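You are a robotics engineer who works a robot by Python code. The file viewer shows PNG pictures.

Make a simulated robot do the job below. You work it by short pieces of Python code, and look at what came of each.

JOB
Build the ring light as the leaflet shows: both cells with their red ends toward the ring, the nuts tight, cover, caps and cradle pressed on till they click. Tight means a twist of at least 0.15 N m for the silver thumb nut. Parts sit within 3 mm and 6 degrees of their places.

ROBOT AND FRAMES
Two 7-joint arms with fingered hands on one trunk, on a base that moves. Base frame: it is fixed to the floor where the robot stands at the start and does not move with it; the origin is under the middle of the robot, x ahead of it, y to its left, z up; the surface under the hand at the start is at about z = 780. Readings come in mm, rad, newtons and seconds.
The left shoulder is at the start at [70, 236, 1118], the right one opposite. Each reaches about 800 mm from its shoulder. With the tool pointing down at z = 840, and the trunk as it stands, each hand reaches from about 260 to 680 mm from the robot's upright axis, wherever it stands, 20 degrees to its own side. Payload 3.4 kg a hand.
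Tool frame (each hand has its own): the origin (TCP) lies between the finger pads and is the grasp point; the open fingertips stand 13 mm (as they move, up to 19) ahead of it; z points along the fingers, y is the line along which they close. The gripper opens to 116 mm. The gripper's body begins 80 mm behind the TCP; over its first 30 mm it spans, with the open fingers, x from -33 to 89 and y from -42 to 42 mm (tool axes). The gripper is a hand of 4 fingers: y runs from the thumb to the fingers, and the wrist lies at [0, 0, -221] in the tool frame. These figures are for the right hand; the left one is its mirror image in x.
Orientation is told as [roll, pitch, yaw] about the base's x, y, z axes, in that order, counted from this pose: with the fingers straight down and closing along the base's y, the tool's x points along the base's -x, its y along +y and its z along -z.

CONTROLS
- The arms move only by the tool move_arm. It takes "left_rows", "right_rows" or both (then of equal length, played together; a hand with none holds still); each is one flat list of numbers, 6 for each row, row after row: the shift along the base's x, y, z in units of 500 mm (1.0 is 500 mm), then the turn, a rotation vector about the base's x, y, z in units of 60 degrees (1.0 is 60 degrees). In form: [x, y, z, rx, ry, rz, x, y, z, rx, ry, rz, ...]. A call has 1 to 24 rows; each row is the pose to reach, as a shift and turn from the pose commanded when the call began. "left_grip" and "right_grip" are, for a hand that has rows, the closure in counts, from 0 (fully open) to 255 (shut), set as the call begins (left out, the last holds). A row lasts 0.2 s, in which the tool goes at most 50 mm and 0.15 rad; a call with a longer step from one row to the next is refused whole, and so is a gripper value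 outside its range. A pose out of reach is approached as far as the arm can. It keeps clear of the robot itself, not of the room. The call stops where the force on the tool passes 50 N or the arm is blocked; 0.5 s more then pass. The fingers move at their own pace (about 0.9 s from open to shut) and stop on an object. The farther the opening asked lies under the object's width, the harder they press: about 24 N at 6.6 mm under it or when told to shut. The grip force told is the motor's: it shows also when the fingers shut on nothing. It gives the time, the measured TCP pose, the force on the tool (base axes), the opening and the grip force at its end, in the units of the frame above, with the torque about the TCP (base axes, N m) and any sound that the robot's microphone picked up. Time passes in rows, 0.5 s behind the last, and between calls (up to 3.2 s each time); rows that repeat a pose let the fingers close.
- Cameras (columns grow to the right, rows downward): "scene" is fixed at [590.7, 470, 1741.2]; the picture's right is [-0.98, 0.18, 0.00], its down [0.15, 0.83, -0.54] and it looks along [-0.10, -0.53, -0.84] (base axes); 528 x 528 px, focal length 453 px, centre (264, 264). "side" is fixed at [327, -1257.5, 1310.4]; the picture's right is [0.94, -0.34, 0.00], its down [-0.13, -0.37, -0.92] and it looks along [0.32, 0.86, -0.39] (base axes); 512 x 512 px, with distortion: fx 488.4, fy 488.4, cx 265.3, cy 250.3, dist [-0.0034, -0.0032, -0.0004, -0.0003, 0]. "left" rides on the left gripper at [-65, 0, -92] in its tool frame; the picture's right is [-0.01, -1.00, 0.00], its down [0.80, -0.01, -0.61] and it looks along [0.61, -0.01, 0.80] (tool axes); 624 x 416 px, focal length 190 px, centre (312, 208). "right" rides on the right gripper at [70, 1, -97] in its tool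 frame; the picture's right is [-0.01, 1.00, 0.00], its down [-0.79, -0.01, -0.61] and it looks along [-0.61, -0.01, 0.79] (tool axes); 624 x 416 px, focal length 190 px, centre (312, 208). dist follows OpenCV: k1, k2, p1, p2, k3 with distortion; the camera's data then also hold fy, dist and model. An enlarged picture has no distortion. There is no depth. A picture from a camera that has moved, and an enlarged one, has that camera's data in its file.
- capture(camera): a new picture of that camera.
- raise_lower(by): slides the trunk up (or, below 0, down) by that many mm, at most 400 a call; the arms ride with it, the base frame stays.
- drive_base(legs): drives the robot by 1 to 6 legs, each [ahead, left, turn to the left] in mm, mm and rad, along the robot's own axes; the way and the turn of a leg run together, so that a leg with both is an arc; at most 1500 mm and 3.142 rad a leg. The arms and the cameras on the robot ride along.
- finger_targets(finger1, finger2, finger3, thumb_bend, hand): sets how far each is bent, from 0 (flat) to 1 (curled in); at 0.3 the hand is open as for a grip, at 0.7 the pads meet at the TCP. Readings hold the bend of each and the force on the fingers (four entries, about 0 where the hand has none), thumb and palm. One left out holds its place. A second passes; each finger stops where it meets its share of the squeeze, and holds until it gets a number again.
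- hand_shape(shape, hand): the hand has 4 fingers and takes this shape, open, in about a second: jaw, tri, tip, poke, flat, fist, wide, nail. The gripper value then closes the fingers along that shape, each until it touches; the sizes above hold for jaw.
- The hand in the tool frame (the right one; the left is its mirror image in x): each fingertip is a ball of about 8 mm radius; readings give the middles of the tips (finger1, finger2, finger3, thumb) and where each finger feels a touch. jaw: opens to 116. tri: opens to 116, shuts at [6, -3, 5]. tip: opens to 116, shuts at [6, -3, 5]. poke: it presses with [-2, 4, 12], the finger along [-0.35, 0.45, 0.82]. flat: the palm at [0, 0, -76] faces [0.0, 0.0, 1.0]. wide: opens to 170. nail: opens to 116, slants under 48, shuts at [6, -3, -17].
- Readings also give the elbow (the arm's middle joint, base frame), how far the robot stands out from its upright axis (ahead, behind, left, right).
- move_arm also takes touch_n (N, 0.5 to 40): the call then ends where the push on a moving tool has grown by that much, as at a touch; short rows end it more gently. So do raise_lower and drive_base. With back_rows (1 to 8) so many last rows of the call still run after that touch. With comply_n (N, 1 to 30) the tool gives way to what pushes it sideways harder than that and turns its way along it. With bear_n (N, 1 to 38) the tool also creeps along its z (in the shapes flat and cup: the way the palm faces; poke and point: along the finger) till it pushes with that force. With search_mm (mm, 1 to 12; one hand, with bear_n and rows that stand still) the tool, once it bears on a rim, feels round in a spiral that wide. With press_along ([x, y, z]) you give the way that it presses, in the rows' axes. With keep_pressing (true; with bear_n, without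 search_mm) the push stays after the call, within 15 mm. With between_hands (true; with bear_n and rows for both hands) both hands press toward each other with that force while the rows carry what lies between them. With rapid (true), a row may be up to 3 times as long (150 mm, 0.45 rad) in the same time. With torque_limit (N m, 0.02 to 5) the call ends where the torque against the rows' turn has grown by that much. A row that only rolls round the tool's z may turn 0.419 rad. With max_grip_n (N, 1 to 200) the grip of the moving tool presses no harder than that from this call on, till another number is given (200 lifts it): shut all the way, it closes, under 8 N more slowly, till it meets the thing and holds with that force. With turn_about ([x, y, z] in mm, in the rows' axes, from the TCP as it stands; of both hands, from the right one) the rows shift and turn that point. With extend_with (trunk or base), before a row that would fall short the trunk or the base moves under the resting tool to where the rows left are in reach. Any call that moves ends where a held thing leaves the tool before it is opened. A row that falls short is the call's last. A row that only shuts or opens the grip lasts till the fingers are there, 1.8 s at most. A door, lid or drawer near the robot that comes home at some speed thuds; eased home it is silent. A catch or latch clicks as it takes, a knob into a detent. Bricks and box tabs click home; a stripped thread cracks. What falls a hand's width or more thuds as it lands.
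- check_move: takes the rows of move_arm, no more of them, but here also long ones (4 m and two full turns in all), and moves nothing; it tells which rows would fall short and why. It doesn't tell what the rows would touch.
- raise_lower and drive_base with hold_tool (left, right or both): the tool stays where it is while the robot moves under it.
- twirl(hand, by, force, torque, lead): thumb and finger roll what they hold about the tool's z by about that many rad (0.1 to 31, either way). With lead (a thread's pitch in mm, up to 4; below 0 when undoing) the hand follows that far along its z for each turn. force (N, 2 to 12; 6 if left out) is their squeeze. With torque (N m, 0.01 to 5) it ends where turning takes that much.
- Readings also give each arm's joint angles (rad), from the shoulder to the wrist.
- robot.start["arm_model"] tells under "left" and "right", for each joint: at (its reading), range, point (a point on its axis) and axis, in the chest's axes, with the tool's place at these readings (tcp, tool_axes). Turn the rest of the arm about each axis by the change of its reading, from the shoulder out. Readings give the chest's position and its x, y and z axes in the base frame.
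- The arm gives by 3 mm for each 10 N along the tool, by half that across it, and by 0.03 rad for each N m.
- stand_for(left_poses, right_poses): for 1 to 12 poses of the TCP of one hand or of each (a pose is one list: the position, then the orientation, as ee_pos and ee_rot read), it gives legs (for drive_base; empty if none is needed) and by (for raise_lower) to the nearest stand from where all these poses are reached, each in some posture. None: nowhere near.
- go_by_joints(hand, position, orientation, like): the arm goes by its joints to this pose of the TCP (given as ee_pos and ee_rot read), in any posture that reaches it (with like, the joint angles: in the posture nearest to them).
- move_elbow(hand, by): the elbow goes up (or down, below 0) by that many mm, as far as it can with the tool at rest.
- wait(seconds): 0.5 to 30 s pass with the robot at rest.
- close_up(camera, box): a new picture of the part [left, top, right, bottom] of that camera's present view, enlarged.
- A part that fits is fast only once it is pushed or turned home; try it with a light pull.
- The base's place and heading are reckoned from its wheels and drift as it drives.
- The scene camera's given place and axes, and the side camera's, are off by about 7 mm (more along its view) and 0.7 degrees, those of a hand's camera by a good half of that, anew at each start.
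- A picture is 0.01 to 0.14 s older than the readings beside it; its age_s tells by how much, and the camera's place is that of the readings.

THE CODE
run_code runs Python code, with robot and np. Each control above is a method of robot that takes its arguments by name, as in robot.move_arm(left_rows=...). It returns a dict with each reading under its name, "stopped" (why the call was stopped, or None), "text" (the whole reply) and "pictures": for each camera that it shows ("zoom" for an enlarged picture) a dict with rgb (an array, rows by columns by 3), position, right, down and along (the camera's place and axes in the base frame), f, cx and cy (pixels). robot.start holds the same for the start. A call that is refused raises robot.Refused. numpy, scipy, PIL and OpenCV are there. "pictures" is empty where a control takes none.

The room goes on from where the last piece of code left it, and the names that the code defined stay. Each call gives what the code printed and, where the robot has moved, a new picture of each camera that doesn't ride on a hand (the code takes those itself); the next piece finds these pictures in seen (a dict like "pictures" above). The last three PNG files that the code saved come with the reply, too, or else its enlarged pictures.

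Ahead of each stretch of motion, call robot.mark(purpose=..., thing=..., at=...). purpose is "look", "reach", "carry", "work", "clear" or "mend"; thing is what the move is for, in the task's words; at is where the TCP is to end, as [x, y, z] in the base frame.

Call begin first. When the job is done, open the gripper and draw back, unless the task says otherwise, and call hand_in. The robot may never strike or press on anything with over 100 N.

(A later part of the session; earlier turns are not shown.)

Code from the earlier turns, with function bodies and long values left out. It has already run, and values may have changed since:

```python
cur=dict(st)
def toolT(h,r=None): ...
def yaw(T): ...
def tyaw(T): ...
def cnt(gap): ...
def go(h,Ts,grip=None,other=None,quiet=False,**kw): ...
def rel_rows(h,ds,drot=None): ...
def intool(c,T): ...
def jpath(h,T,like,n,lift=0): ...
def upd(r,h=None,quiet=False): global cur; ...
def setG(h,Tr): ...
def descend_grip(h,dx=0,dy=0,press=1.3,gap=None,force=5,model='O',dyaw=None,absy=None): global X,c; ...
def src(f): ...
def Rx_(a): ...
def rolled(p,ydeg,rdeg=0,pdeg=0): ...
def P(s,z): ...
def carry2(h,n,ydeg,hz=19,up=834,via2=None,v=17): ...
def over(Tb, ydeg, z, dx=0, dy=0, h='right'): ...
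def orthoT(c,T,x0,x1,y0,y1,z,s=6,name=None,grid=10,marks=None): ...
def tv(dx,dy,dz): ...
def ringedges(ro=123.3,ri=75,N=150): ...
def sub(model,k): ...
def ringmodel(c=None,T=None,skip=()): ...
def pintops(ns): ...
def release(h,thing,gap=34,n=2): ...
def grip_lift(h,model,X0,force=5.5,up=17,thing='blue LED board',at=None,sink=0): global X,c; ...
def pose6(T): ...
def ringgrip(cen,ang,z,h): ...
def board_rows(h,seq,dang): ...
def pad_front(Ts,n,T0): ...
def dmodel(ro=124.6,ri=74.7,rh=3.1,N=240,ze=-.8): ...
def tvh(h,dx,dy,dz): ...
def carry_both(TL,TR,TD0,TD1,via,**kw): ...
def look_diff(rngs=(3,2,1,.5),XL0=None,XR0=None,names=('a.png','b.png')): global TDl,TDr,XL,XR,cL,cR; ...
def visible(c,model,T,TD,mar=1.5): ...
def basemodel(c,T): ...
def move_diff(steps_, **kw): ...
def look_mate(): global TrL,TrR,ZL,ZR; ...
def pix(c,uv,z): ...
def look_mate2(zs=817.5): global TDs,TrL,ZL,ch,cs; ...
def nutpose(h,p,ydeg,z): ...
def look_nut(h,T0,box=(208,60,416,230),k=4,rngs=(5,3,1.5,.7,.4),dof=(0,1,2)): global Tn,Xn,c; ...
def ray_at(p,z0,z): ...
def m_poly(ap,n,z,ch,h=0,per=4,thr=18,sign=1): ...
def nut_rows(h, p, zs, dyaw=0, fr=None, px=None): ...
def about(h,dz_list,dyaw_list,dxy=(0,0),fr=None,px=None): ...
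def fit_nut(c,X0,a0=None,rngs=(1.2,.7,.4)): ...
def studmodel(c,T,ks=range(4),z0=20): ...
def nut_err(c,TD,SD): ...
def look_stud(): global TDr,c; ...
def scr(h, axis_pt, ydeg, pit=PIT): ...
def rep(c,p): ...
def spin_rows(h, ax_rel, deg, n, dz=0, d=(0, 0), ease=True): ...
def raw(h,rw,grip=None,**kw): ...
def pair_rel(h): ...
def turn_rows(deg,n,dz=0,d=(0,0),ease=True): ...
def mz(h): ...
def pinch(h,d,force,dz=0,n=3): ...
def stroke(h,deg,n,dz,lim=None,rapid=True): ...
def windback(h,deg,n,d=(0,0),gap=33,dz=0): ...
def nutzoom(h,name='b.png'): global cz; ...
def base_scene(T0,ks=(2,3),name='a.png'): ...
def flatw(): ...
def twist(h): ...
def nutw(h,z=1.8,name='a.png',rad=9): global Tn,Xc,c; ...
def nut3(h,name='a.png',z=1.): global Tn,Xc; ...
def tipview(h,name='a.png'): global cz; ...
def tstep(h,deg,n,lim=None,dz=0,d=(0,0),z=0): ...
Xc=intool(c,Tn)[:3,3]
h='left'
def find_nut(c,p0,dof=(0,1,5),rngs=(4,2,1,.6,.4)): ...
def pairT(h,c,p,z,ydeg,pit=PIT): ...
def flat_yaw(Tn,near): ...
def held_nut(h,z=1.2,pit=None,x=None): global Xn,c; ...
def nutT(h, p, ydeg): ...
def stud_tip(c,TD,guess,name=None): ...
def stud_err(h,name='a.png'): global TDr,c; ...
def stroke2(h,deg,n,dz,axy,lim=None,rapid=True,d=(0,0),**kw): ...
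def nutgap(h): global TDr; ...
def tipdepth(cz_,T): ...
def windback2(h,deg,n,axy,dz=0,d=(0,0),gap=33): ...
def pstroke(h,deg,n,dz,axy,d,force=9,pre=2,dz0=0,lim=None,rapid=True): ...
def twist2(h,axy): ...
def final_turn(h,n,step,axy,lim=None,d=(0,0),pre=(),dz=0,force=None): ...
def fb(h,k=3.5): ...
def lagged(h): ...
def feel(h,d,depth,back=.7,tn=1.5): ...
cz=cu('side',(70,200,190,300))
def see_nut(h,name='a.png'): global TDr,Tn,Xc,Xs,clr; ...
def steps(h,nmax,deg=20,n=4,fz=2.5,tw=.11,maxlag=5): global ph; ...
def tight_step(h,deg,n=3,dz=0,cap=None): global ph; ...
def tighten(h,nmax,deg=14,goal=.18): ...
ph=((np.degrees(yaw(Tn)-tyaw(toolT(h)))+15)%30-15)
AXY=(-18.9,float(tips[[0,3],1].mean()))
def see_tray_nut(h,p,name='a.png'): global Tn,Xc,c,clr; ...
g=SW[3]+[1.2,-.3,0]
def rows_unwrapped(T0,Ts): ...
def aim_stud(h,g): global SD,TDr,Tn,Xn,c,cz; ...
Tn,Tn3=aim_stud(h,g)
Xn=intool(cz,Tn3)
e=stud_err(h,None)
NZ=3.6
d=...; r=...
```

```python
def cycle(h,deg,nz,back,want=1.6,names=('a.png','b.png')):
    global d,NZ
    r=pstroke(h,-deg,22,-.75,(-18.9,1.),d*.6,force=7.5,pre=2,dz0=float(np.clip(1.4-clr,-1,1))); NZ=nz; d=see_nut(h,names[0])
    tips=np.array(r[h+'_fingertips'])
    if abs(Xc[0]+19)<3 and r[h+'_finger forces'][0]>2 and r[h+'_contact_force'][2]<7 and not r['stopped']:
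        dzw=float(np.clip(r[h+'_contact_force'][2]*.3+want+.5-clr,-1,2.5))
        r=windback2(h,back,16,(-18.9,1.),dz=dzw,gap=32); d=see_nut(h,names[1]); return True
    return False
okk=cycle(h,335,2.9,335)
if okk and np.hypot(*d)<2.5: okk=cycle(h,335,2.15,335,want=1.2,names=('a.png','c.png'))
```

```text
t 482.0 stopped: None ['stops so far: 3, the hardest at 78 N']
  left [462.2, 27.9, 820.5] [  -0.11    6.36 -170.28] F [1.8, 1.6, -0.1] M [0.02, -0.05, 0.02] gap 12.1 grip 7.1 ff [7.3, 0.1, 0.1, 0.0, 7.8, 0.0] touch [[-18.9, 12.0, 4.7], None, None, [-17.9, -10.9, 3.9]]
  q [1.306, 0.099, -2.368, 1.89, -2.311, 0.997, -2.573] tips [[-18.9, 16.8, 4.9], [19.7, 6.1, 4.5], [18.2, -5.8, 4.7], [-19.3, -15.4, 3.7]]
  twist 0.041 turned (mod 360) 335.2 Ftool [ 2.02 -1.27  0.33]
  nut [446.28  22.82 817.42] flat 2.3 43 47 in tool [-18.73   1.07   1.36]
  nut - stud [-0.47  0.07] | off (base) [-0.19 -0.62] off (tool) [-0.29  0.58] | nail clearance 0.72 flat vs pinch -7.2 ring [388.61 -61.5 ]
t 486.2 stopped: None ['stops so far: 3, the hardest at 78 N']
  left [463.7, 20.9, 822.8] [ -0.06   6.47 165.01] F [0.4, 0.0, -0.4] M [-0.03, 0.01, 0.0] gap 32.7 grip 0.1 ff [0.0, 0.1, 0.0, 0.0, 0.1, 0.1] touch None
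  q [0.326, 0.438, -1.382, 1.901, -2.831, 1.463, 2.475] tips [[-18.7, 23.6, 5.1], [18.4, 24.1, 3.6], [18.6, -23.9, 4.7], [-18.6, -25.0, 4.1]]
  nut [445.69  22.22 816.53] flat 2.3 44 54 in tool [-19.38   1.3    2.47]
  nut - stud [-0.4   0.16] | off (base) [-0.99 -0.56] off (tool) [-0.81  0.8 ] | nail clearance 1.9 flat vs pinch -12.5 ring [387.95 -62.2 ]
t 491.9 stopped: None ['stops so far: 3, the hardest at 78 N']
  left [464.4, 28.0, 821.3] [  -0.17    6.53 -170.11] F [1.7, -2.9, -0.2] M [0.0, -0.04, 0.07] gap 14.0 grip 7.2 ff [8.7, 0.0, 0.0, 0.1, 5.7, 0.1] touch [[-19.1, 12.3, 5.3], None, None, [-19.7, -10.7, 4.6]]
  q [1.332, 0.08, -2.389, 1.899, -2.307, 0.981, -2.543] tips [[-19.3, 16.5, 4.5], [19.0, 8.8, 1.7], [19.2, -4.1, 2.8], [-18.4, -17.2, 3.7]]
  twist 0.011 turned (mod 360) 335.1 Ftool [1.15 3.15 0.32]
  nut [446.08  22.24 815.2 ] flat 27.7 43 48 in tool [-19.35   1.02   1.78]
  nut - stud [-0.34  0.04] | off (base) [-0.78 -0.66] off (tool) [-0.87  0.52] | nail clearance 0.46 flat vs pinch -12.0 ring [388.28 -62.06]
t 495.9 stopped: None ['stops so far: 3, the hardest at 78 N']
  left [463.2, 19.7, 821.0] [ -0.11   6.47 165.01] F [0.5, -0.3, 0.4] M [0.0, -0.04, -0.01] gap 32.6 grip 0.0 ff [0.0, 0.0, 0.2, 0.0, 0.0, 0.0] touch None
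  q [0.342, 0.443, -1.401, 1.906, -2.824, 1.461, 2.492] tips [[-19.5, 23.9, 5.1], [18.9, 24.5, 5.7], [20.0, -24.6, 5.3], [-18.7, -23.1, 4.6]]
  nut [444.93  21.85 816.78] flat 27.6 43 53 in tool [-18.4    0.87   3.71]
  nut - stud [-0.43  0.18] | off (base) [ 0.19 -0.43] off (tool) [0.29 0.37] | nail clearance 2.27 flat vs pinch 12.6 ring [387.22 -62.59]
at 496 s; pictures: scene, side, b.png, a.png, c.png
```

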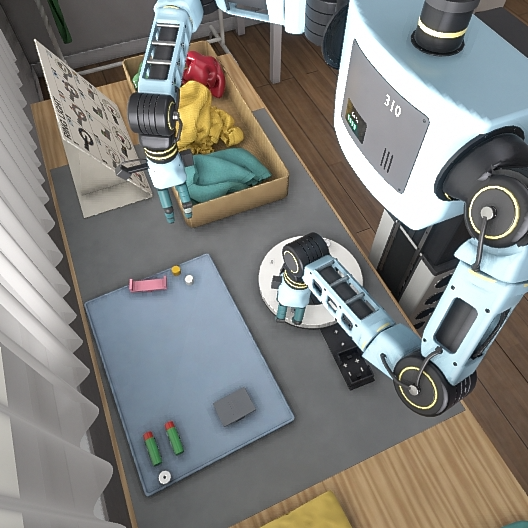

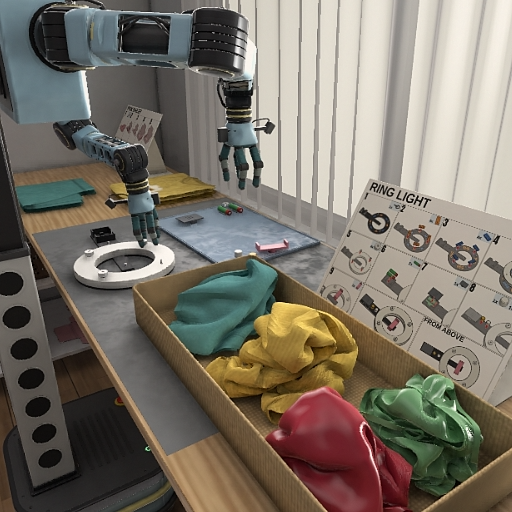

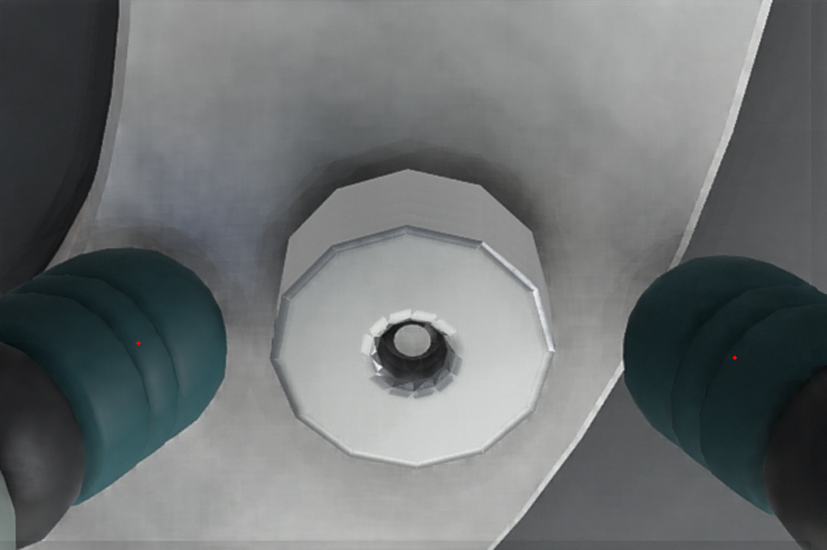

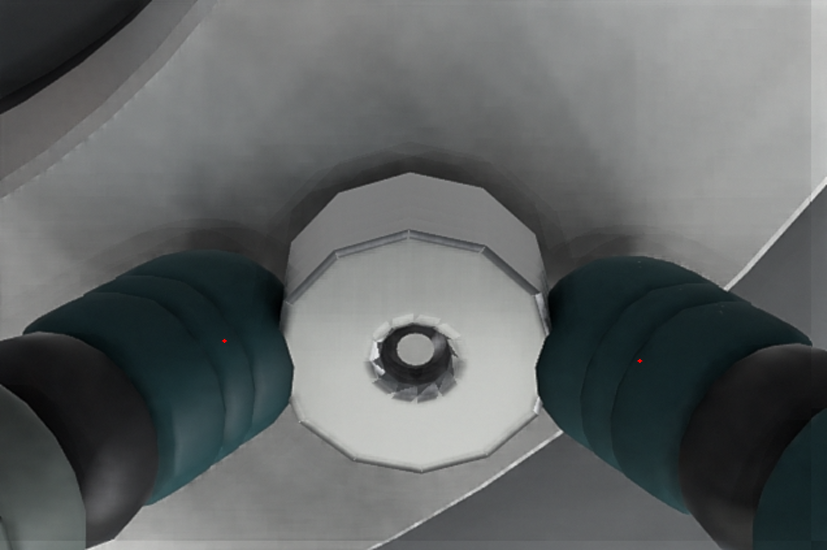

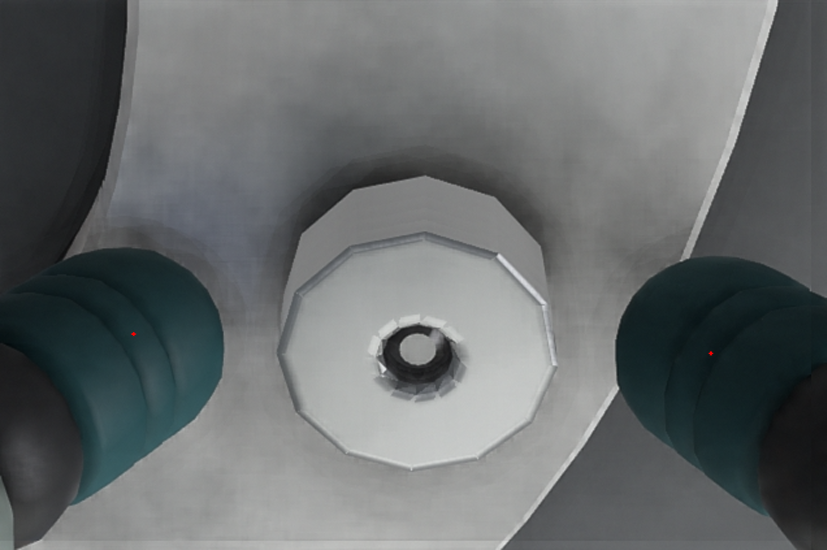

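```python
def line_up(h,want=1.3,phase=3):
    global d
    ph0=((np.degrees(yaw(Tn)-tyaw(toolT(h)))+15)%30-15); a=(ph0-phase+15)%30-15; ax=toolT(h)[:3,:3]@[-18.9,.5,4.3]; dz=want-clr; n=1 if abs(a)<8 else 2
    r=raw(h,[float(v) for i in range(n) for v in (d[0]*.8/500,d[1]*.8/500,dz/500,0,0,a*(i+1)/n/60)],turn_about=[float(v) for v in ax]); d=see_nut(h,'a.png'); return r
def firm(h,n=3):
    global d,ph,AXY
    r=raw(h,[d[0]*.6/500,d[1]*.6/500,0,0,0,0]*n,grip=cnt(9),max_grip_n=16); d=see_nut(h,'b.png'); ph=((np.degrees(yaw(Tn)-tyaw(toolT(h)))+15)%30-15)
    tips=np.array(r[h+'_fingertips']); AXY=(float(np.clip(Xc[0]-.3,-19.5,-18.3)),float((tips[[0,3],1].mean()+Xc[1])/2)); return tips[0,1]-tips[3,1]>30.5 and abs(Xc[0]+18.7)<1.4
r=line_up(h)
if .6<clr<2.1 and np.hypot(*d)<1.6 and firm(h,2):
    r=final_turn(h,18,8.3,AXY,lim=.16,dz=-.5); NZ=1.8; d=see_nut(h,'c.png')
```

```text
t 497.0 stopped: None ['stops so far: 3, the hardest at 78 N']
  left [463.0, 22.3, 822.8] [ -0.11   6.25 174.29] F [-0.4, -0.2, -0.5] M [0.01, 0.01, -0.02] gap 32.6 grip 0.1 ff [0.0, 0.0, 0.1, 0.0, 0.1, 0.0] touch None
  q [0.3, 0.431, -1.361, 1.899, -2.857, 1.485, 2.618] tips [[-19.5, 23.9, 5.1], [18.9, 24.5, 5.7], [20.0, -24.6, 5.3], [-18.7, -23.1, 4.6]]
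  nut [445.37  20.93 817.32] flat 27.6 41 53 in tool [-18.33   0.79   2.63]
  nut - stud [-0.25  0.02] | off (base) [ 0.22 -0.31] off (tool) [0.25 0.29] | nail clearance 1.19 flat vs pinch 3.6 ring [387.47 -63.36]
t 497.9 stopped: None ['stops so far: 3, the hardest at 78 N']
  left [463.4, 22.2, 822.4] [  0.     6.25 174.29] F [-1.6, -1.2, 0.1] M [-0.03, -0.05, 0.03] gap 18.3 grip 15.9 ff [14.9, 0.1, 0.0, 0.0, 13.8, 0.1] touch [[-19.4, 10.8, 4.0], None, None, [-18.9, -10.9, 3.6]]
  q [0.3, 0.431, -1.36, 1.897, -2.855, 1.484, 2.618] tips [[-19.9, 16.3, 3.9], [19.4, 6.3, 0.0], [19.7, -5.3, 0.3], [-18.8, -16.1, 3.7]]
  nut [445.47  21.09 817.34] flat 27.1 43 44 in tool [-18.69   0.6    2.16]
  nut - stud [-0.28  0.05] | off (base) [-0.17 -0.08] off (tool) [-0.16  0.1 ] | nail clearance 0.76 flat vs pinch 3.1 ring [387.6  -63.24]
t 502.0 stopped: None ['stops so far: 3, the hardest at 78 N']
  left [428.5, 15.9, 820.5] [ 0.23  6.76 24.81] F [3.3, 1.7, 0.3] M [0.03, 0.02, 0.03] gap 17.4 grip 15.3 ff [15.7, 0.0, 0.0, 0.1, 15.9, 0.1] touch [[-18.7, 11.6, 3.5], None, None, [-17.9, -11.7, 3.8]]
  q [0.908, 0.379, -1.943, 1.871, -2.274, 1.22, 0.368] tips [[-19.9, 16.3, 3.9], [19.4, 6.3, 0.0], [19.7, -5.3, 0.3], [-17.6, -16.9, 4.0]]
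  TWIST 0.028 turned 149.5 yaw 24.8 Ftool [-3.65  0.16 -0.73]
  nut [443.62  25.16 814.91] flat 25.3 21 33 in tool [-17.82   0.26   2.79]
  nut - stud [-0.89  0.  ] | off (base) [-0.59 -0.55] off (tool) [ 0.76 -0.25] | nail clearance 0.94 flat vs pinch 0.7 ring [386.47 -59.14]
at 502 s; pictures: scene, side, a.png, b.png, c.png
```

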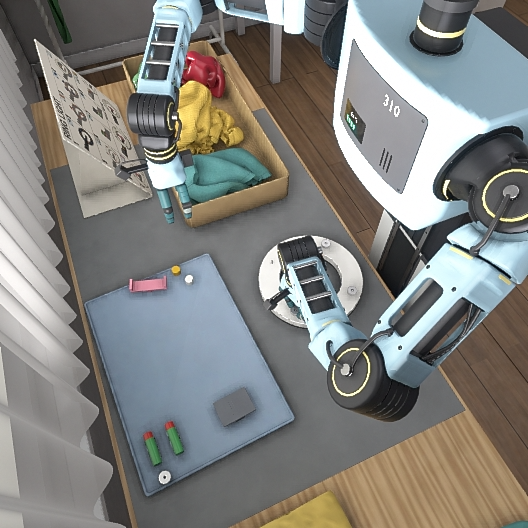

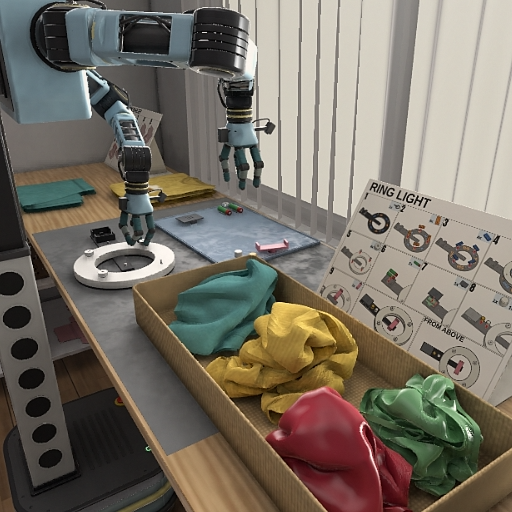

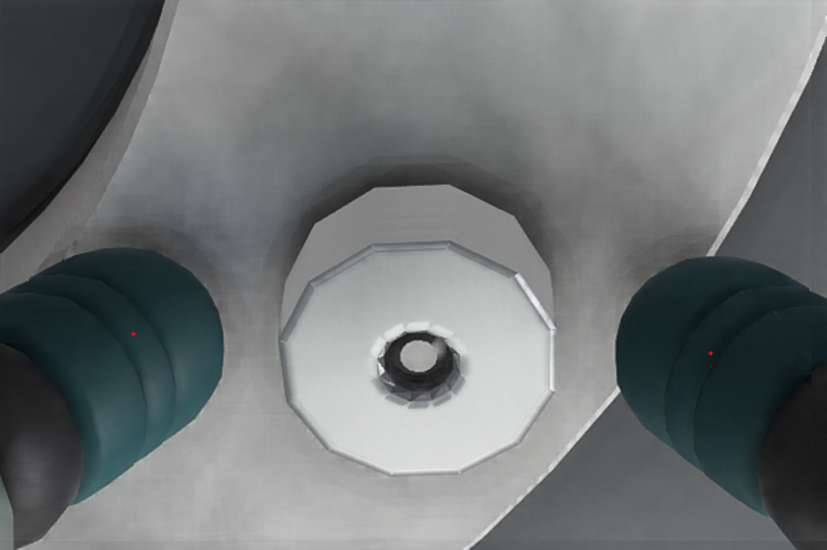

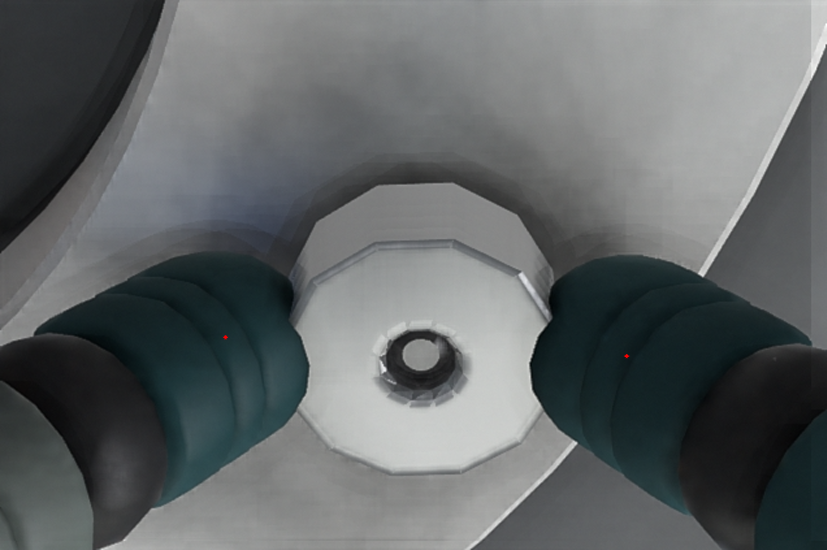

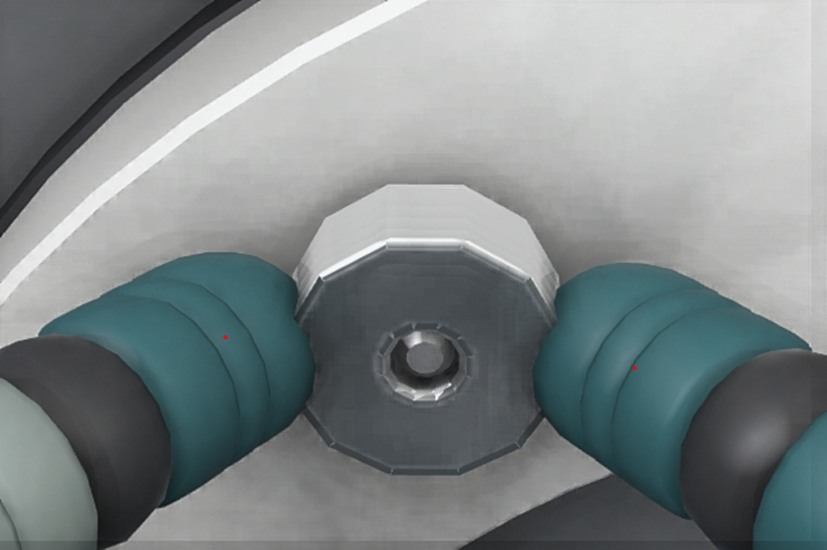

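```python
ph=.7
def steps(h,nmax,deg=20,n=4,fz=1.,tw=.085,maxlag=5):
    global ph
    for i in range(nmax):
        F=np.array(cur[h+'_contact_force']); dd=np.clip(F[:2]/4.5,-.8,.8); dz=float(np.clip((F[2]-fz)/4,-.4,.7))-.05
        r=final_turn(h,n,deg/n,AXY,d=dd,dz=dz); ph2=lagged(h); lag=(ph2-ph+15)%30-15; ph=ph2; print('LAG',round(lag,1))
        tips=np.array(r[h+'_fingertips']); ff=r[h+'_finger forces']
        if r['stopped'] or abs(lag)>maxlag or twist2(h,AXY)>tw or abs(r[h+'_contact_force'][2])>6.5 or min(ff[0],ff[4])<5 or abs(abs(Xc[0])-18.7)>2 or tips[0,1]-tips[3,1]<30: break
steps(h,5,deg=24,n=3)
```

```text
t 503.3 stopped: None ['stops so far: 3, the hardest at 78 N']
  left [425.3, 24.8, 820.5] [0.17 6.36 1.26] F [2.3, 1.2, -0.2] M [0.01, 0.02, 0.07] gap 17.4 grip 15.8 ff [16.2, 0.0, 0.1, 0.1, 15.4, 0.0] touch [[-19.4, 10.1, 4.7], None, None, [-18.3, -12.6, 4.0]]
  q [0.986, 0.337, -2.023, 1.866, -2.227, 1.21, 0.012] tips [[-19.9, 16.3, 3.9], [19.4, 6.3, 0.0], [19.7, -5.3, 0.3], [-17.6, -16.9, 4.0]]
  TWIST 0.05 turned 23.5 yaw 1.3 Ftool [-2.33  1.15 -0.06]
  nut [443.61  25.71 815.04] flat 1.7 26 39 in tool [-18.34   0.37   2.62]
  nut - stud [-0.15 -0.  ] | off (base) [-0.24 -0.14] off (tool) [ 0.24 -0.14] | nail clearance 0.83 flat vs pinch 0.6 ring [385.57 -58.58]
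LAG -0.2
t 504.4 stopped: None ['stops so far: 3, the hardest at 78 N']
  left [429.0, 31.6, 820.4] [  0.06   6.42 -22.8 ] F [1.5, -1.0, 0.3] M [-0.01, 0.01, 0.06] gap 17.7 grip 16.4 ff [16.0, 0.0, 0.0, 0.1, 16.6, 0.0] touch [[-19.1, 10.9, 3.8], None, None, [-17.9, -12.4, 2.9]]
  q [1.063, 0.29, -2.101, 1.861, -2.185, 1.194, -0.354] tips [[-19.9, 16.3, 3.9], [19.4, 6.3, 0.0], [19.7, -5.3, 0.3], [-17.6, -16.9, 4.0]]
  TWIST 0.067 turned 24.1 yaw -22.8 Ftool [-1.73 -0.34 -0.5 ]
  nut [444.62  27.13 815.16] flat 8.8 29 40 in tool [-18.19   0.19   2.89]
  nut - stud [-0.39  0.06] | off (base) [-0.5  -0.13] off (tool) [ 0.41 -0.31] | nail clearance 1.09 flat vs pinch 1.8 ring [386.79 -57.18]
LAG 1.1
t 506.6 stopped: None ['stops so far: 3, the hardest at 78 N']
  left [432.1, 36.9, 820.8] [  0.11   6.65 -46.75] F [1.2, -1.6, -0.2] M [0.0, 0.0, 0.09] gap 18.0 grip 16.2 ff [16.1, 0.0, 0.0, 0.0, 16.8, 0.0] touch [[-18.2, 11.1, 4.1], None, None, [-18.1, -11.6, 3.6]]
  q [1.134, 0.236, -2.176, 1.857, -2.162, 1.171, -0.705] tips [[-19.9, 16.3, 3.9], [19.4, 6.3, 0.0], [19.7, -5.3, 0.3], [-19.0, -17.1, 3.9]]
  TWIST 0.095 turned 23.9 yaw -46.8 Ftool [-2.   -0.22 -0.03]
  nut [446.7   26.65 815.46] flat 20.2 24 34 in tool [-17.6   -0.03   1.86]
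  nut - stud [-0.56  0.39] | off (base) [-0.99  0.27] off (tool) [ 0.87 -0.53] | nail clearance -0.01 flat vs pinch 7.0 ring [389.08 -58.01]
LAG 5.4
at 507 s; pictures: scene, side, a.png
```

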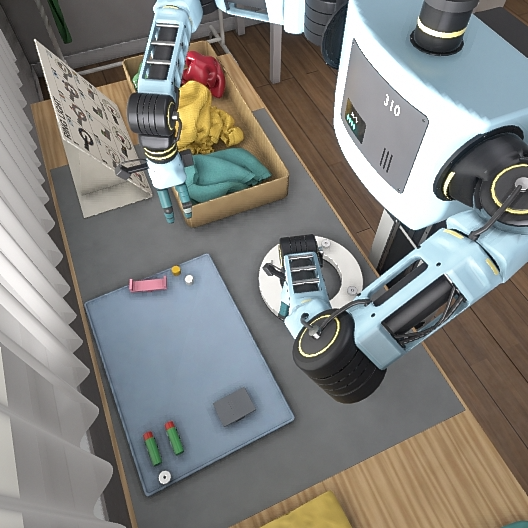

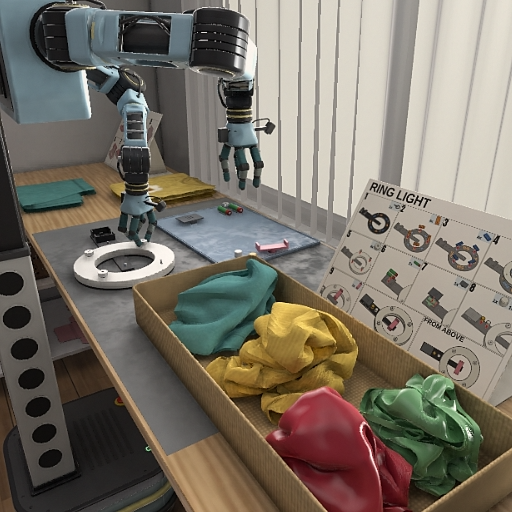

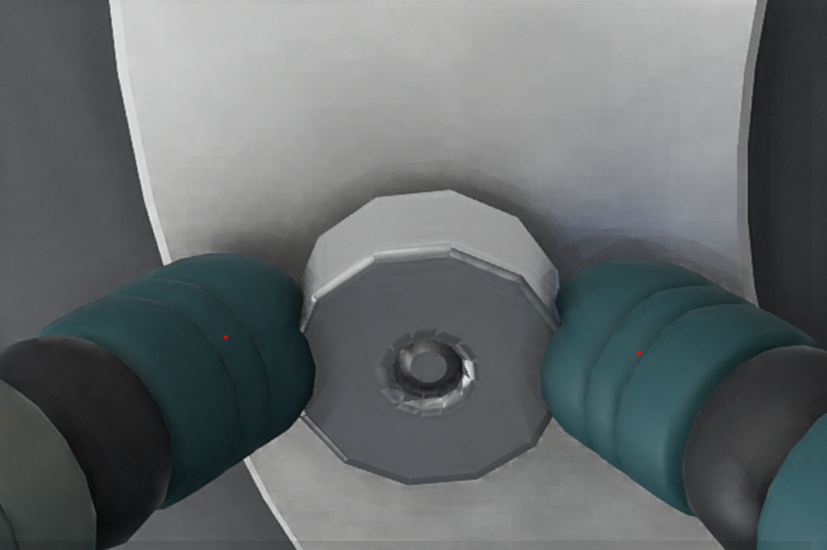

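```python
NZ=1.6
def tighten(h,nmax,deg=15,goal=.175):
    for i in range(nmax):
        F=cur[h+'_contact_force']; tw=twist2(h,AXY); dg=deg if tw<.14 else 8
        r=tight_step(h,dg,n=3 if dg>10 else 2,dz=float(np.clip((F[2]-.5)/4,-.3,.5))+(.3 if clr<.2 else 0),cap=23); tips=np.array(r[h+'_fingertips']); ff=r[h+'_finger forces']
        if r['stopped'] or twist2(h,AXY)>goal or abs(r[h+'_contact_force'][2])>6 or min(ff[0],ff[4])<12 or abs(abs(Xc[0])-18.6)>1.8 or tips[0,1]-tips[3,1]<29.5: break
tighten(h,5)
```

```text
t 507.8 stopped: None ['stops so far: 3, the hardest at 78 N']
  left [437.7, 40.0, 819.7] [ -0.17   6.65 -61.59] F [0.1, 0.4, 1.5] M [-0.03, -0.01, 0.09] gap 15.9 grip 22.5 ff [21.4, 0.0, 0.0, 0.0, 20.7, 0.0] touch [[-19.4, 9.8, 3.8], None, None, [-20.5, -11.9, 2.6]]
  q [1.176, 0.199, -2.224, 1.854, -2.154, 1.148, -0.923] tips [[-19.4, 12.2, 3.5], [19.2, 3.9, 0.1], [18.3, -3.8, -0.6], [-19.9, -15.3, 2.3]]
  nut [446.3   24.34 813.76] flat 19.3 17 41 in tool [-18.54  -0.22   1.05]
  nut - stud [-0.07 -0.07] | off (base) [-0.55 -0.47] off (tool) [-0.16 -0.71] | nail clearance -0.9 flat vs pinch -9.0 ring [388.19 -59.86]
  TWIST 0.085 turned 14.8 LAG 13.9 yaw -61.6 Ftool [ 0.48  0.27 -1.46]
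at 508 s; pictures: scene, side, a.png
```

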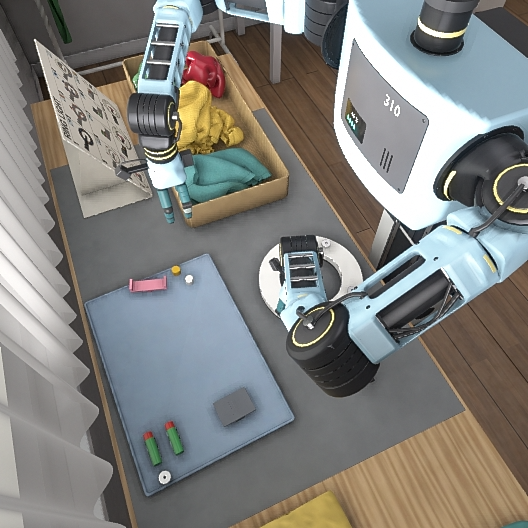

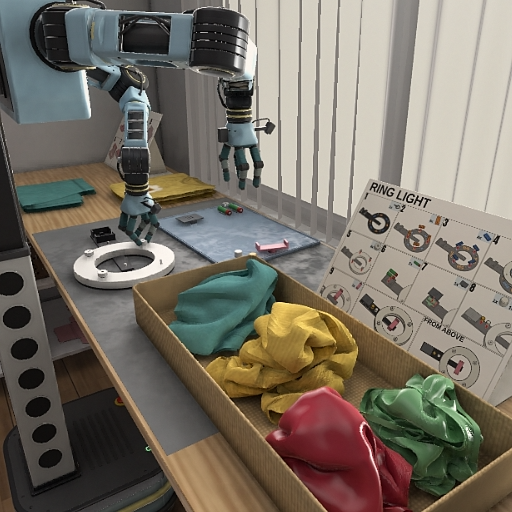

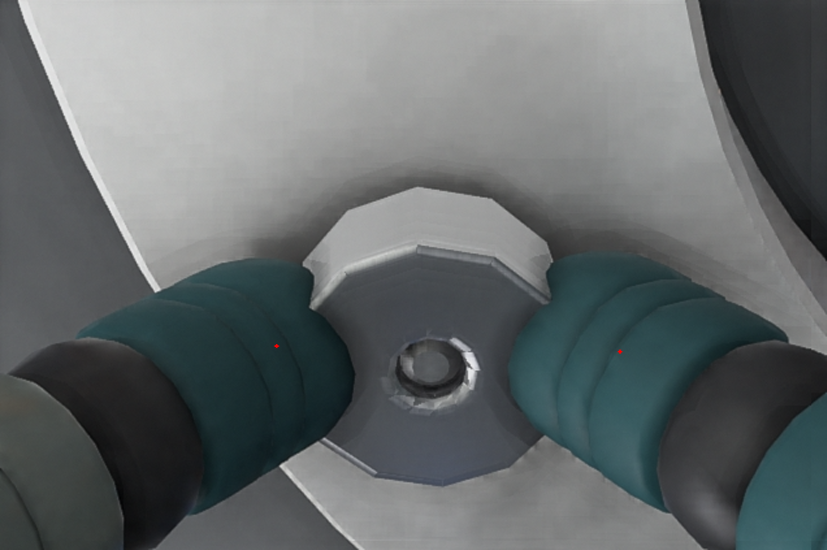

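```python
def regrip(h,want=1.3,phase=6,amin=0):
    global d
    ph0=((np.degrees(yaw(Tn)-tyaw(toolT(h)))+15)%30-15); a=(ph0-phase-amin)%30+amin; ax=toolT(h)[:3,:3]@[Xc[0],.5,4.3]; F=np.array(cur[h+'_contact_force']); dz=want-clr+F[2]*.3; dd=d*.7+F[:2]*.15; n=max(1,int(np.ceil(a/8.3)))
    rw=[[0,0,dz/500,0,0,0]]+[[dd[0]/500,dd[1]/500,dz/500,0,0,a*(i+1)/n/60] for i in range(n)]
    r=raw(h,[float(v) for v in np.ravel(rw)],grip=cnt(31),turn_about=[float(v) for v in ax]); d=see_nut(h,'a.png'); return r
d=see_nut(h,None); r=regrip(h)
```

```text
nut [446.01  24.97 812.41] flat 19.2 23 37 in tool [-18.01  -0.17   2.48]
  nut - stud [-0.88  0.16] | off (base) [-0.84  0.16] off (tool) [ 0.53 -0.67] | nail clearance 0.45 flat vs pinch -9.1 ring [388.62 -59.4 ]
t 509.1 stopped: None ['stops so far: 3, the hardest at 78 N']
  left [431.5, 39.1, 820.0] [  0.11   6.53 -47.27] F [-0.4, -0.4, -0.2] M [-0.01, 0.04, 0.03] gap 31.5 grip 0.0 ff [0.0, 0.1, 0.0, 0.0, 0.0, 0.0] touch None
  q [1.134, 0.237, -2.176, 1.861, -2.166, 1.171, -0.712] tips [[-19.0, 21.9, 4.8], [19.2, 22.9, 4.1], [18.8, -22.1, 4.4], [-18.8, -23.3, 4.0]]
  nut [446.62  24.42 815.21] flat 19.6 20 43 in tool [-19.15  -0.67   1.95]
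  nut - stud [ 0.3  -0.31] | off (base) [-0.43 -1.27] off (tool) [-0.64 -1.18] | nail clearance 0.07 flat vs pinch 7.0 ring [388.13 -59.54]
at 509 s; pictures: scene, side, a.png
```

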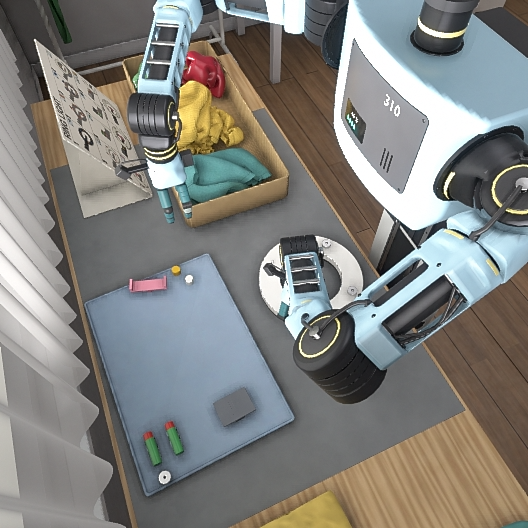

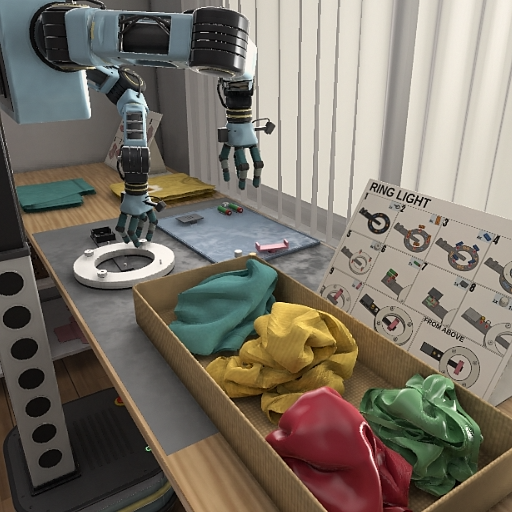

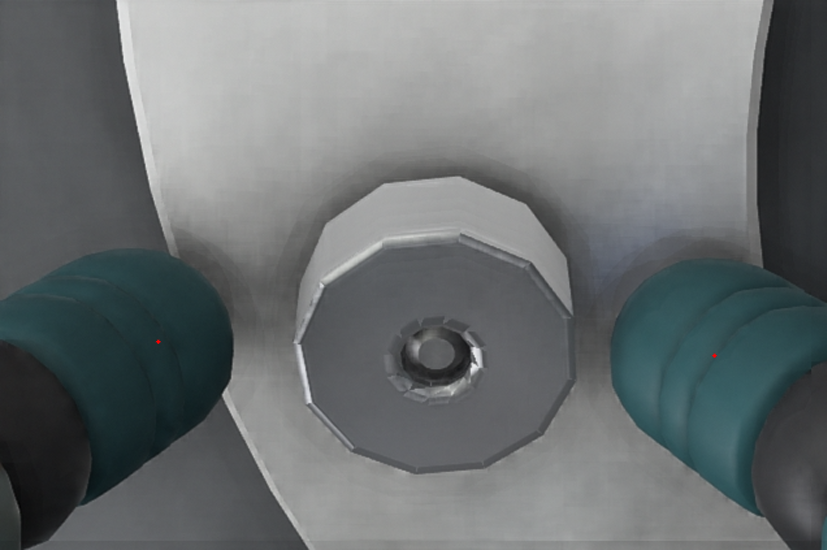

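```python
robot.mark(purpose='work',thing='silver thumb nut',at=[432,38,821])
line_up(h,1.2,6)
print(firm(h),AXY,ph,clr)
```

```text
t 509.7 stopped: None ['stops so far: 3, the hardest at 78 N']
  left [432.0, 36.3, 823.0] [  0.11   6.65 -46.41] F [-0.6, -0.7, -0.7] M [0.01, -0.03, 0.0] gap 31.4 grip 0.1 ff [0.1, 0.1, 0.0, 0.1, 0.1, 0.0] touch None
  q [1.133, 0.237, -2.171, 1.862, -2.162, 1.178, -0.7] tips [[-19.0, 21.9, 4.8], [19.2, 22.9, 4.1], [18.8, -23.1, 5.2], [-18.8, -23.3, 4.0]]
  nut [445.77  24.9  814.83] flat 19.6 21 46 in tool [-18.5    0.16   3.71]
  nut - stud [ 0.33 -0.32] | off (base) [-0.38 -0.1 ] off (tool) [ 0.19 -0.34] | nail clearance 1.73 flat vs pinch 6.1 ring [387.25 -59.04]
t 511.1 stopped: None ['stops so far: 3, the hardest at 78 N']
  left [431.2, 35.0, 822.3] [  0.11   6.53 -46.35] F [-0.4, -0.7, -0.1] M [0.0, 0.0, 0.03] gap 15.9 grip 15.6 ff [15.8, 0.0, 0.0, 0.0, 16.5, 0.0] touch [[-17.8, 12.2, 3.9], None, None, [-17.8, -10.0, 3.5]]
  q [1.133, 0.236, -2.169, 1.862, -2.161, 1.18, -0.696] tips [[-19.0, 17.0, 3.4], [19.3, 5.9, 1.9], [18.7, -5.1, 1.4], [-19.1, -16.2, 3.8]]
  nut [445.22  25.35 815.16] flat 19.7 22 35 in tool [-17.46   0.93   4.39]
  nut - stud [-0.03  0.12] | off (base) [-0.59  1.24] off (tool) [1.3  0.43] | nail clearance 2.29 flat vs pinch 6.1 ring [387.09 -59.02]
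True (-18.3, 0.6658127453313627) 6.0787103916430425 2.2865925104342075
at 511 s; pictures: scene, side, a.png, b.png
```

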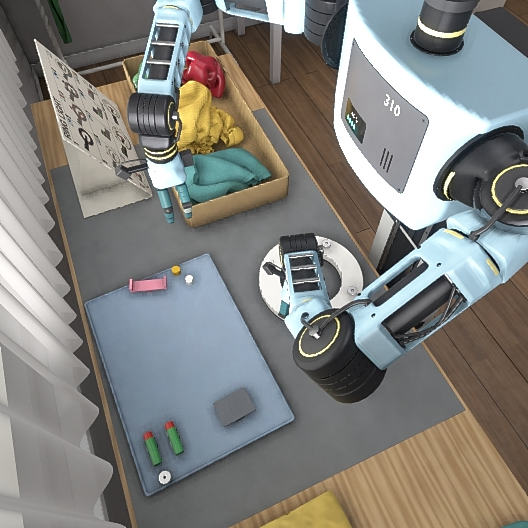

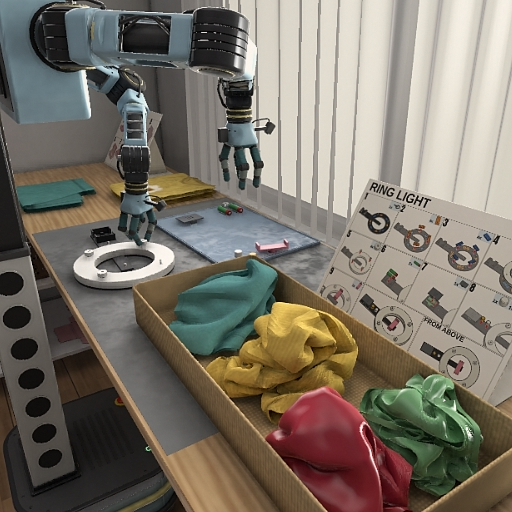

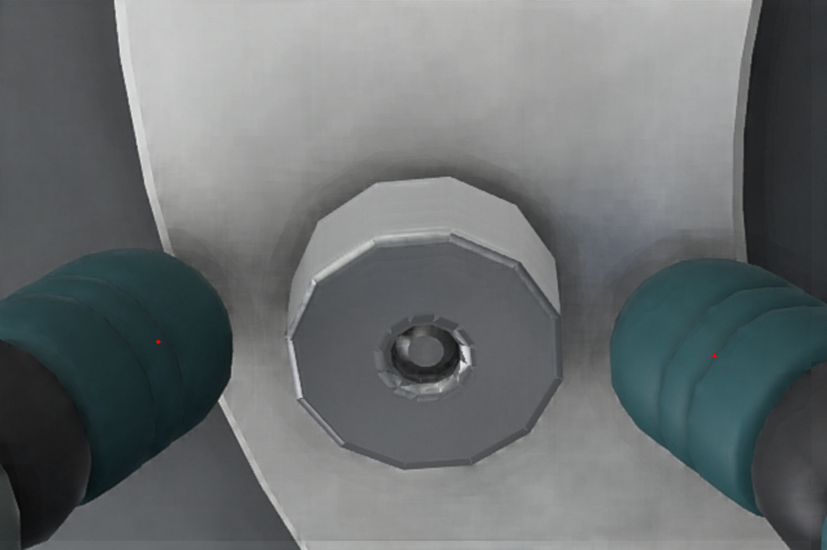

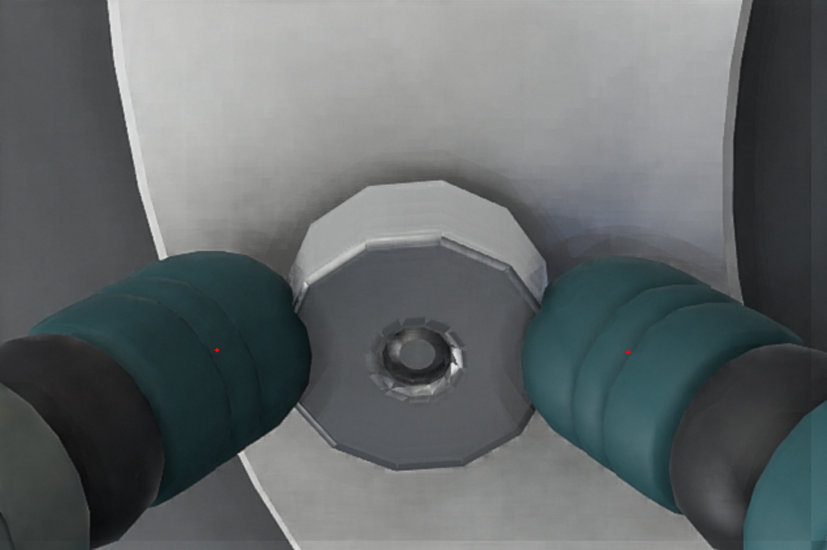

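```python
r=tight_step(h,16,n=4,dz=-.7,cap=23)
```

```text
t 512.4 stopped: None ['stops so far: 3, the hardest at 78 N']
  left [435.4, 40.2, 822.1] [  0.06   6.59 -61.99] F [-0.9, -1.7, 1.5] M [-0.03, -0.02, 0.11] gap 15.9 grip 22.8 ff [22.1, 0.0, 0.0, 0.1, 23.5, 0.0] touch [[-19.5, 11.9, 4.2], None, None, [-19.1, -11.3, 3.9]]
  q [1.178, 0.199, -2.22, 1.864, -2.157, 1.157, -0.922] tips [[-19.0, 17.0, 3.4], [19.3, 5.9, 1.9], [19.0, -3.8, 1.1], [-18.8, -14.5, 3.8]]
  nut [445.5   24.04 813.28] flat 16.4 24 41 in tool [-17.93   1.06   5.23]
  nut - stud [-0.5  -0.25] | off (base) [0.06 1.09] off (tool) [0.93 0.56] | nail clearance 3.17 flat vs pinch -11.4 ring [387.73 -59.92]
  TWIST 0.139 turned 15.6 LAG 12.3 yaw -62.0 Ftool [-0.9  -1.59 -1.62]
at 512 s; pictures: scene, side, a.png
```

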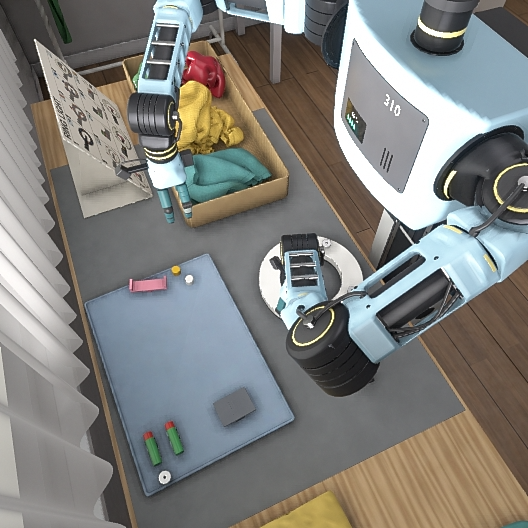

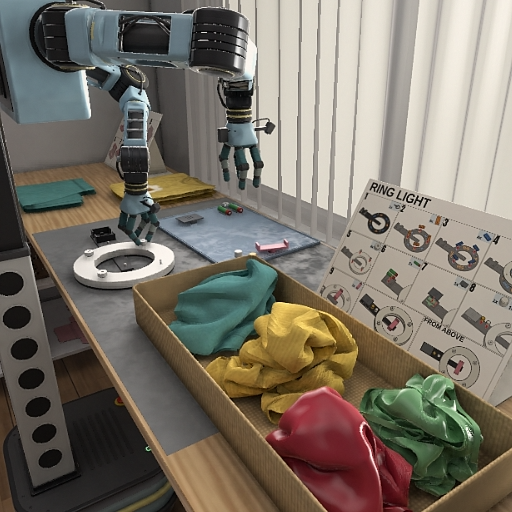

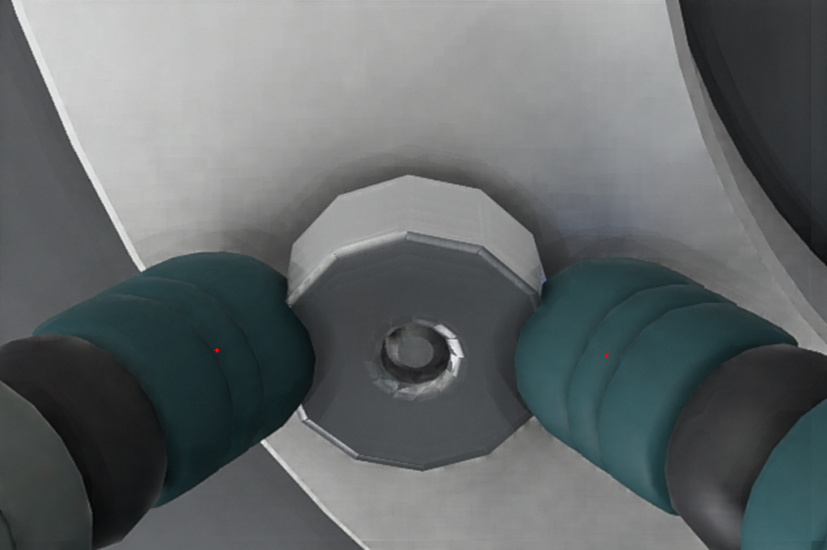

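```python
r=tight_step(h,9,n=3,dz=-.4,cap=23)
```

```text
t 513.4 stopped: None ['stops so far: 3, the hardest at 78 N']
  left [438.9, 39.9, 822.8] [  0.06   6.76 -70.87] F [-2.4, -1.2, 1.8] M [0.0, 0.02, 0.14] gap 15.9 grip 23.0 ff [22.0, 0.1, 0.1, 0.0, 24.0, 0.0] touch [[-18.4, 11.5, 4.0], None, None, [-17.8, -10.7, 4.8]]
  q [1.204, 0.175, -2.246, 1.862, -2.154, 1.143, -1.047] tips [[-19.0, 15.4, 4.3], [19.3, 5.9, 1.9], [19.0, -3.8, 1.1], [-19.4, -16.3, 4.1]]
  nut [446.3  23.8 814.7] flat 10.0 21 41 in tool [-18.05   0.94   3.51]
  nut - stud [ 0.29 -0.34] | off (base) [0.21 0.73] off (tool) [0.62 0.44] | nail clearance 1.48 flat vs pinch -9.0 ring [387.83 -60.13]
  TWIST 0.187 turned 8.9 LAG 2.4 yaw -70.9 Ftool [-0.13 -2.66 -1.83]
at 513 s; pictures: scene, side, a.png
```

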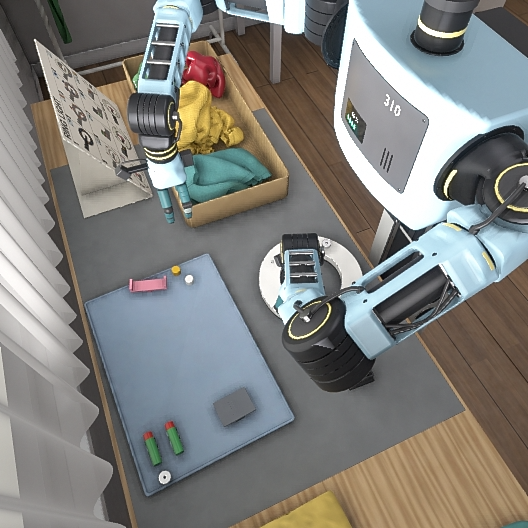

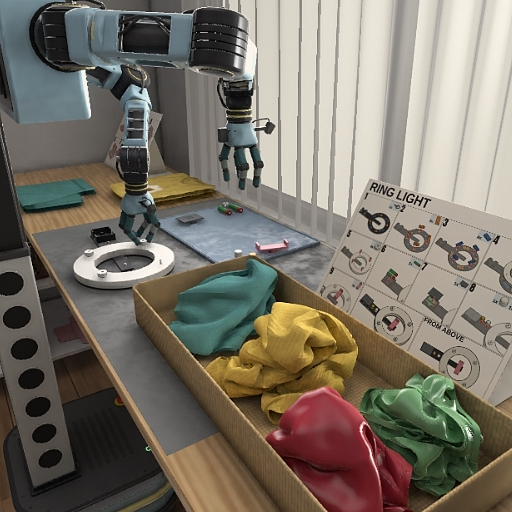

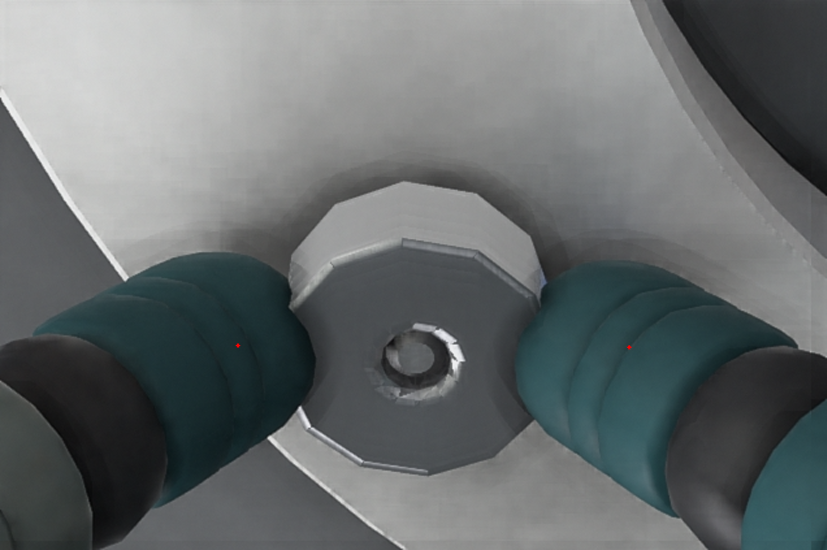

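```python
r=tight_step(h,6,n=2,dz=0,cap=23); print(r['text'])
```

```text
t 514.2 stopped: None ['stops so far: 3, the hardest at 78 N']
  left [439.3, 41.6, 822.1] [ -0.06   6.53 -76.78] F [-1.5, 0.2, 1.8] M [-0.03, -0.06, 0.15] gap 15.9 grip 23.9 ff [22.6, 0.0, 0.0, 0.1, 24.4, 0.0] touch [[-19.1, 12.0, 4.0], None, None, [-18.6, -10.7, 3.3]]
  q [1.22, 0.162, -2.265, 1.864, -2.155, 1.127, -1.133] tips [[-19.0, 15.4, 4.3], [19.3, 5.9, 1.9], [19.0, -3.8, 1.1], [-19.4, -16.3, 4.1]]
  nut [445.4   23.89 815.49] flat 4.9 23 40 in tool [-17.86   0.92   3.6 ]
  nut - stud [ 0.45 -0.63] | off (base) [0.22 0.9 ] off (tool) [0.82 0.42] | nail clearance 1.55 flat vs pinch -8.1 ring [386.78 -59.73]
  TWIST 0.175 turned 5.9 LAG 0.9 yaw -76.8 Ftool [ 0.74 -1.42 -1.73]
t: 514.2
left_ee_pos: [439.3, 41.6, 822.1]
left_ee_rot: [-0.001, 0.114, -1.34]
left_contact_force: [-1.5, 0.2, 1.8]
left_moment: [-0.03, -0.06, 0.15]
left_finger_gap: 15.9
left_gripper_force: 23.9
left_shape: tip
left_bend: [0.64, 0.72, 0.73, 0.64]
left_finger forces: [22.6, 0.0, 0.0, 0.1, 24.4, 0.0]
left_fingertips: [[-19.0, 15.4, 4.3], [19.3, 5.9, 1.9], [19.0, -3.8, 1.1], [-19.4, -16.3, 4.1]]
left_touch: [[-19.1, 12.0, 4.0], -, -, [-18.6, -10.7, 3.3]]
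left_joint angles: [1.22, 0.162, -2.265, 1.864, -2.155, 1.127, -1.133]
left_elbow: [479.4, 269.5, 1213.0]
right_ee_pos: [669.6, -172.7, 1014.5]
right_ee_rot: [-0.005, 0.003, -2.971]
right_contact_force: [-0.4, 0.0, -0.2]
right_moment: [0.0, -0.03, 0.04]
right_finger_gap: 61.4
right_gripper_force: 0.0
right_shape: tip
right_bend: [0.49, 0.49, 0.49, 0.48]
right_finger forces: [0.1, 0.0, 0.0, 0.0, 0.0, 0.0]
right_fingertips: [[19.7, 39.0, 5.3], [-18.3, 39.8, 5.0], [-19.3, -38.2, 4.7], [19.0, -39.3, 4.9]]
right_joint angles: [1.543, 0.998, -1.822, 2.032, -1.712, 1.325, -0.478]
right_elbow: [547.3, -444.6, 1312.9]
left joints allow a turn about the tool's z of: [2.094, -4.887]
trunk travel left (down, up): [-832.0, 108.0]
robot x, y, heading: [224.3, -54.3, 0.213]
stands out: [510.0, 263.0, 323.0, 520.0]
chest position: [222.5, -54.1, 1325.5]
chest axes: [[0.9782, 0.2076, -0.0021], [-0.2076, 0.9782, 0.0009], [0.0022, -0.0004, 1.0]]
stops so far: 3, the hardest at 78 N
at 514 s; pictures: scene, side, a.png
```

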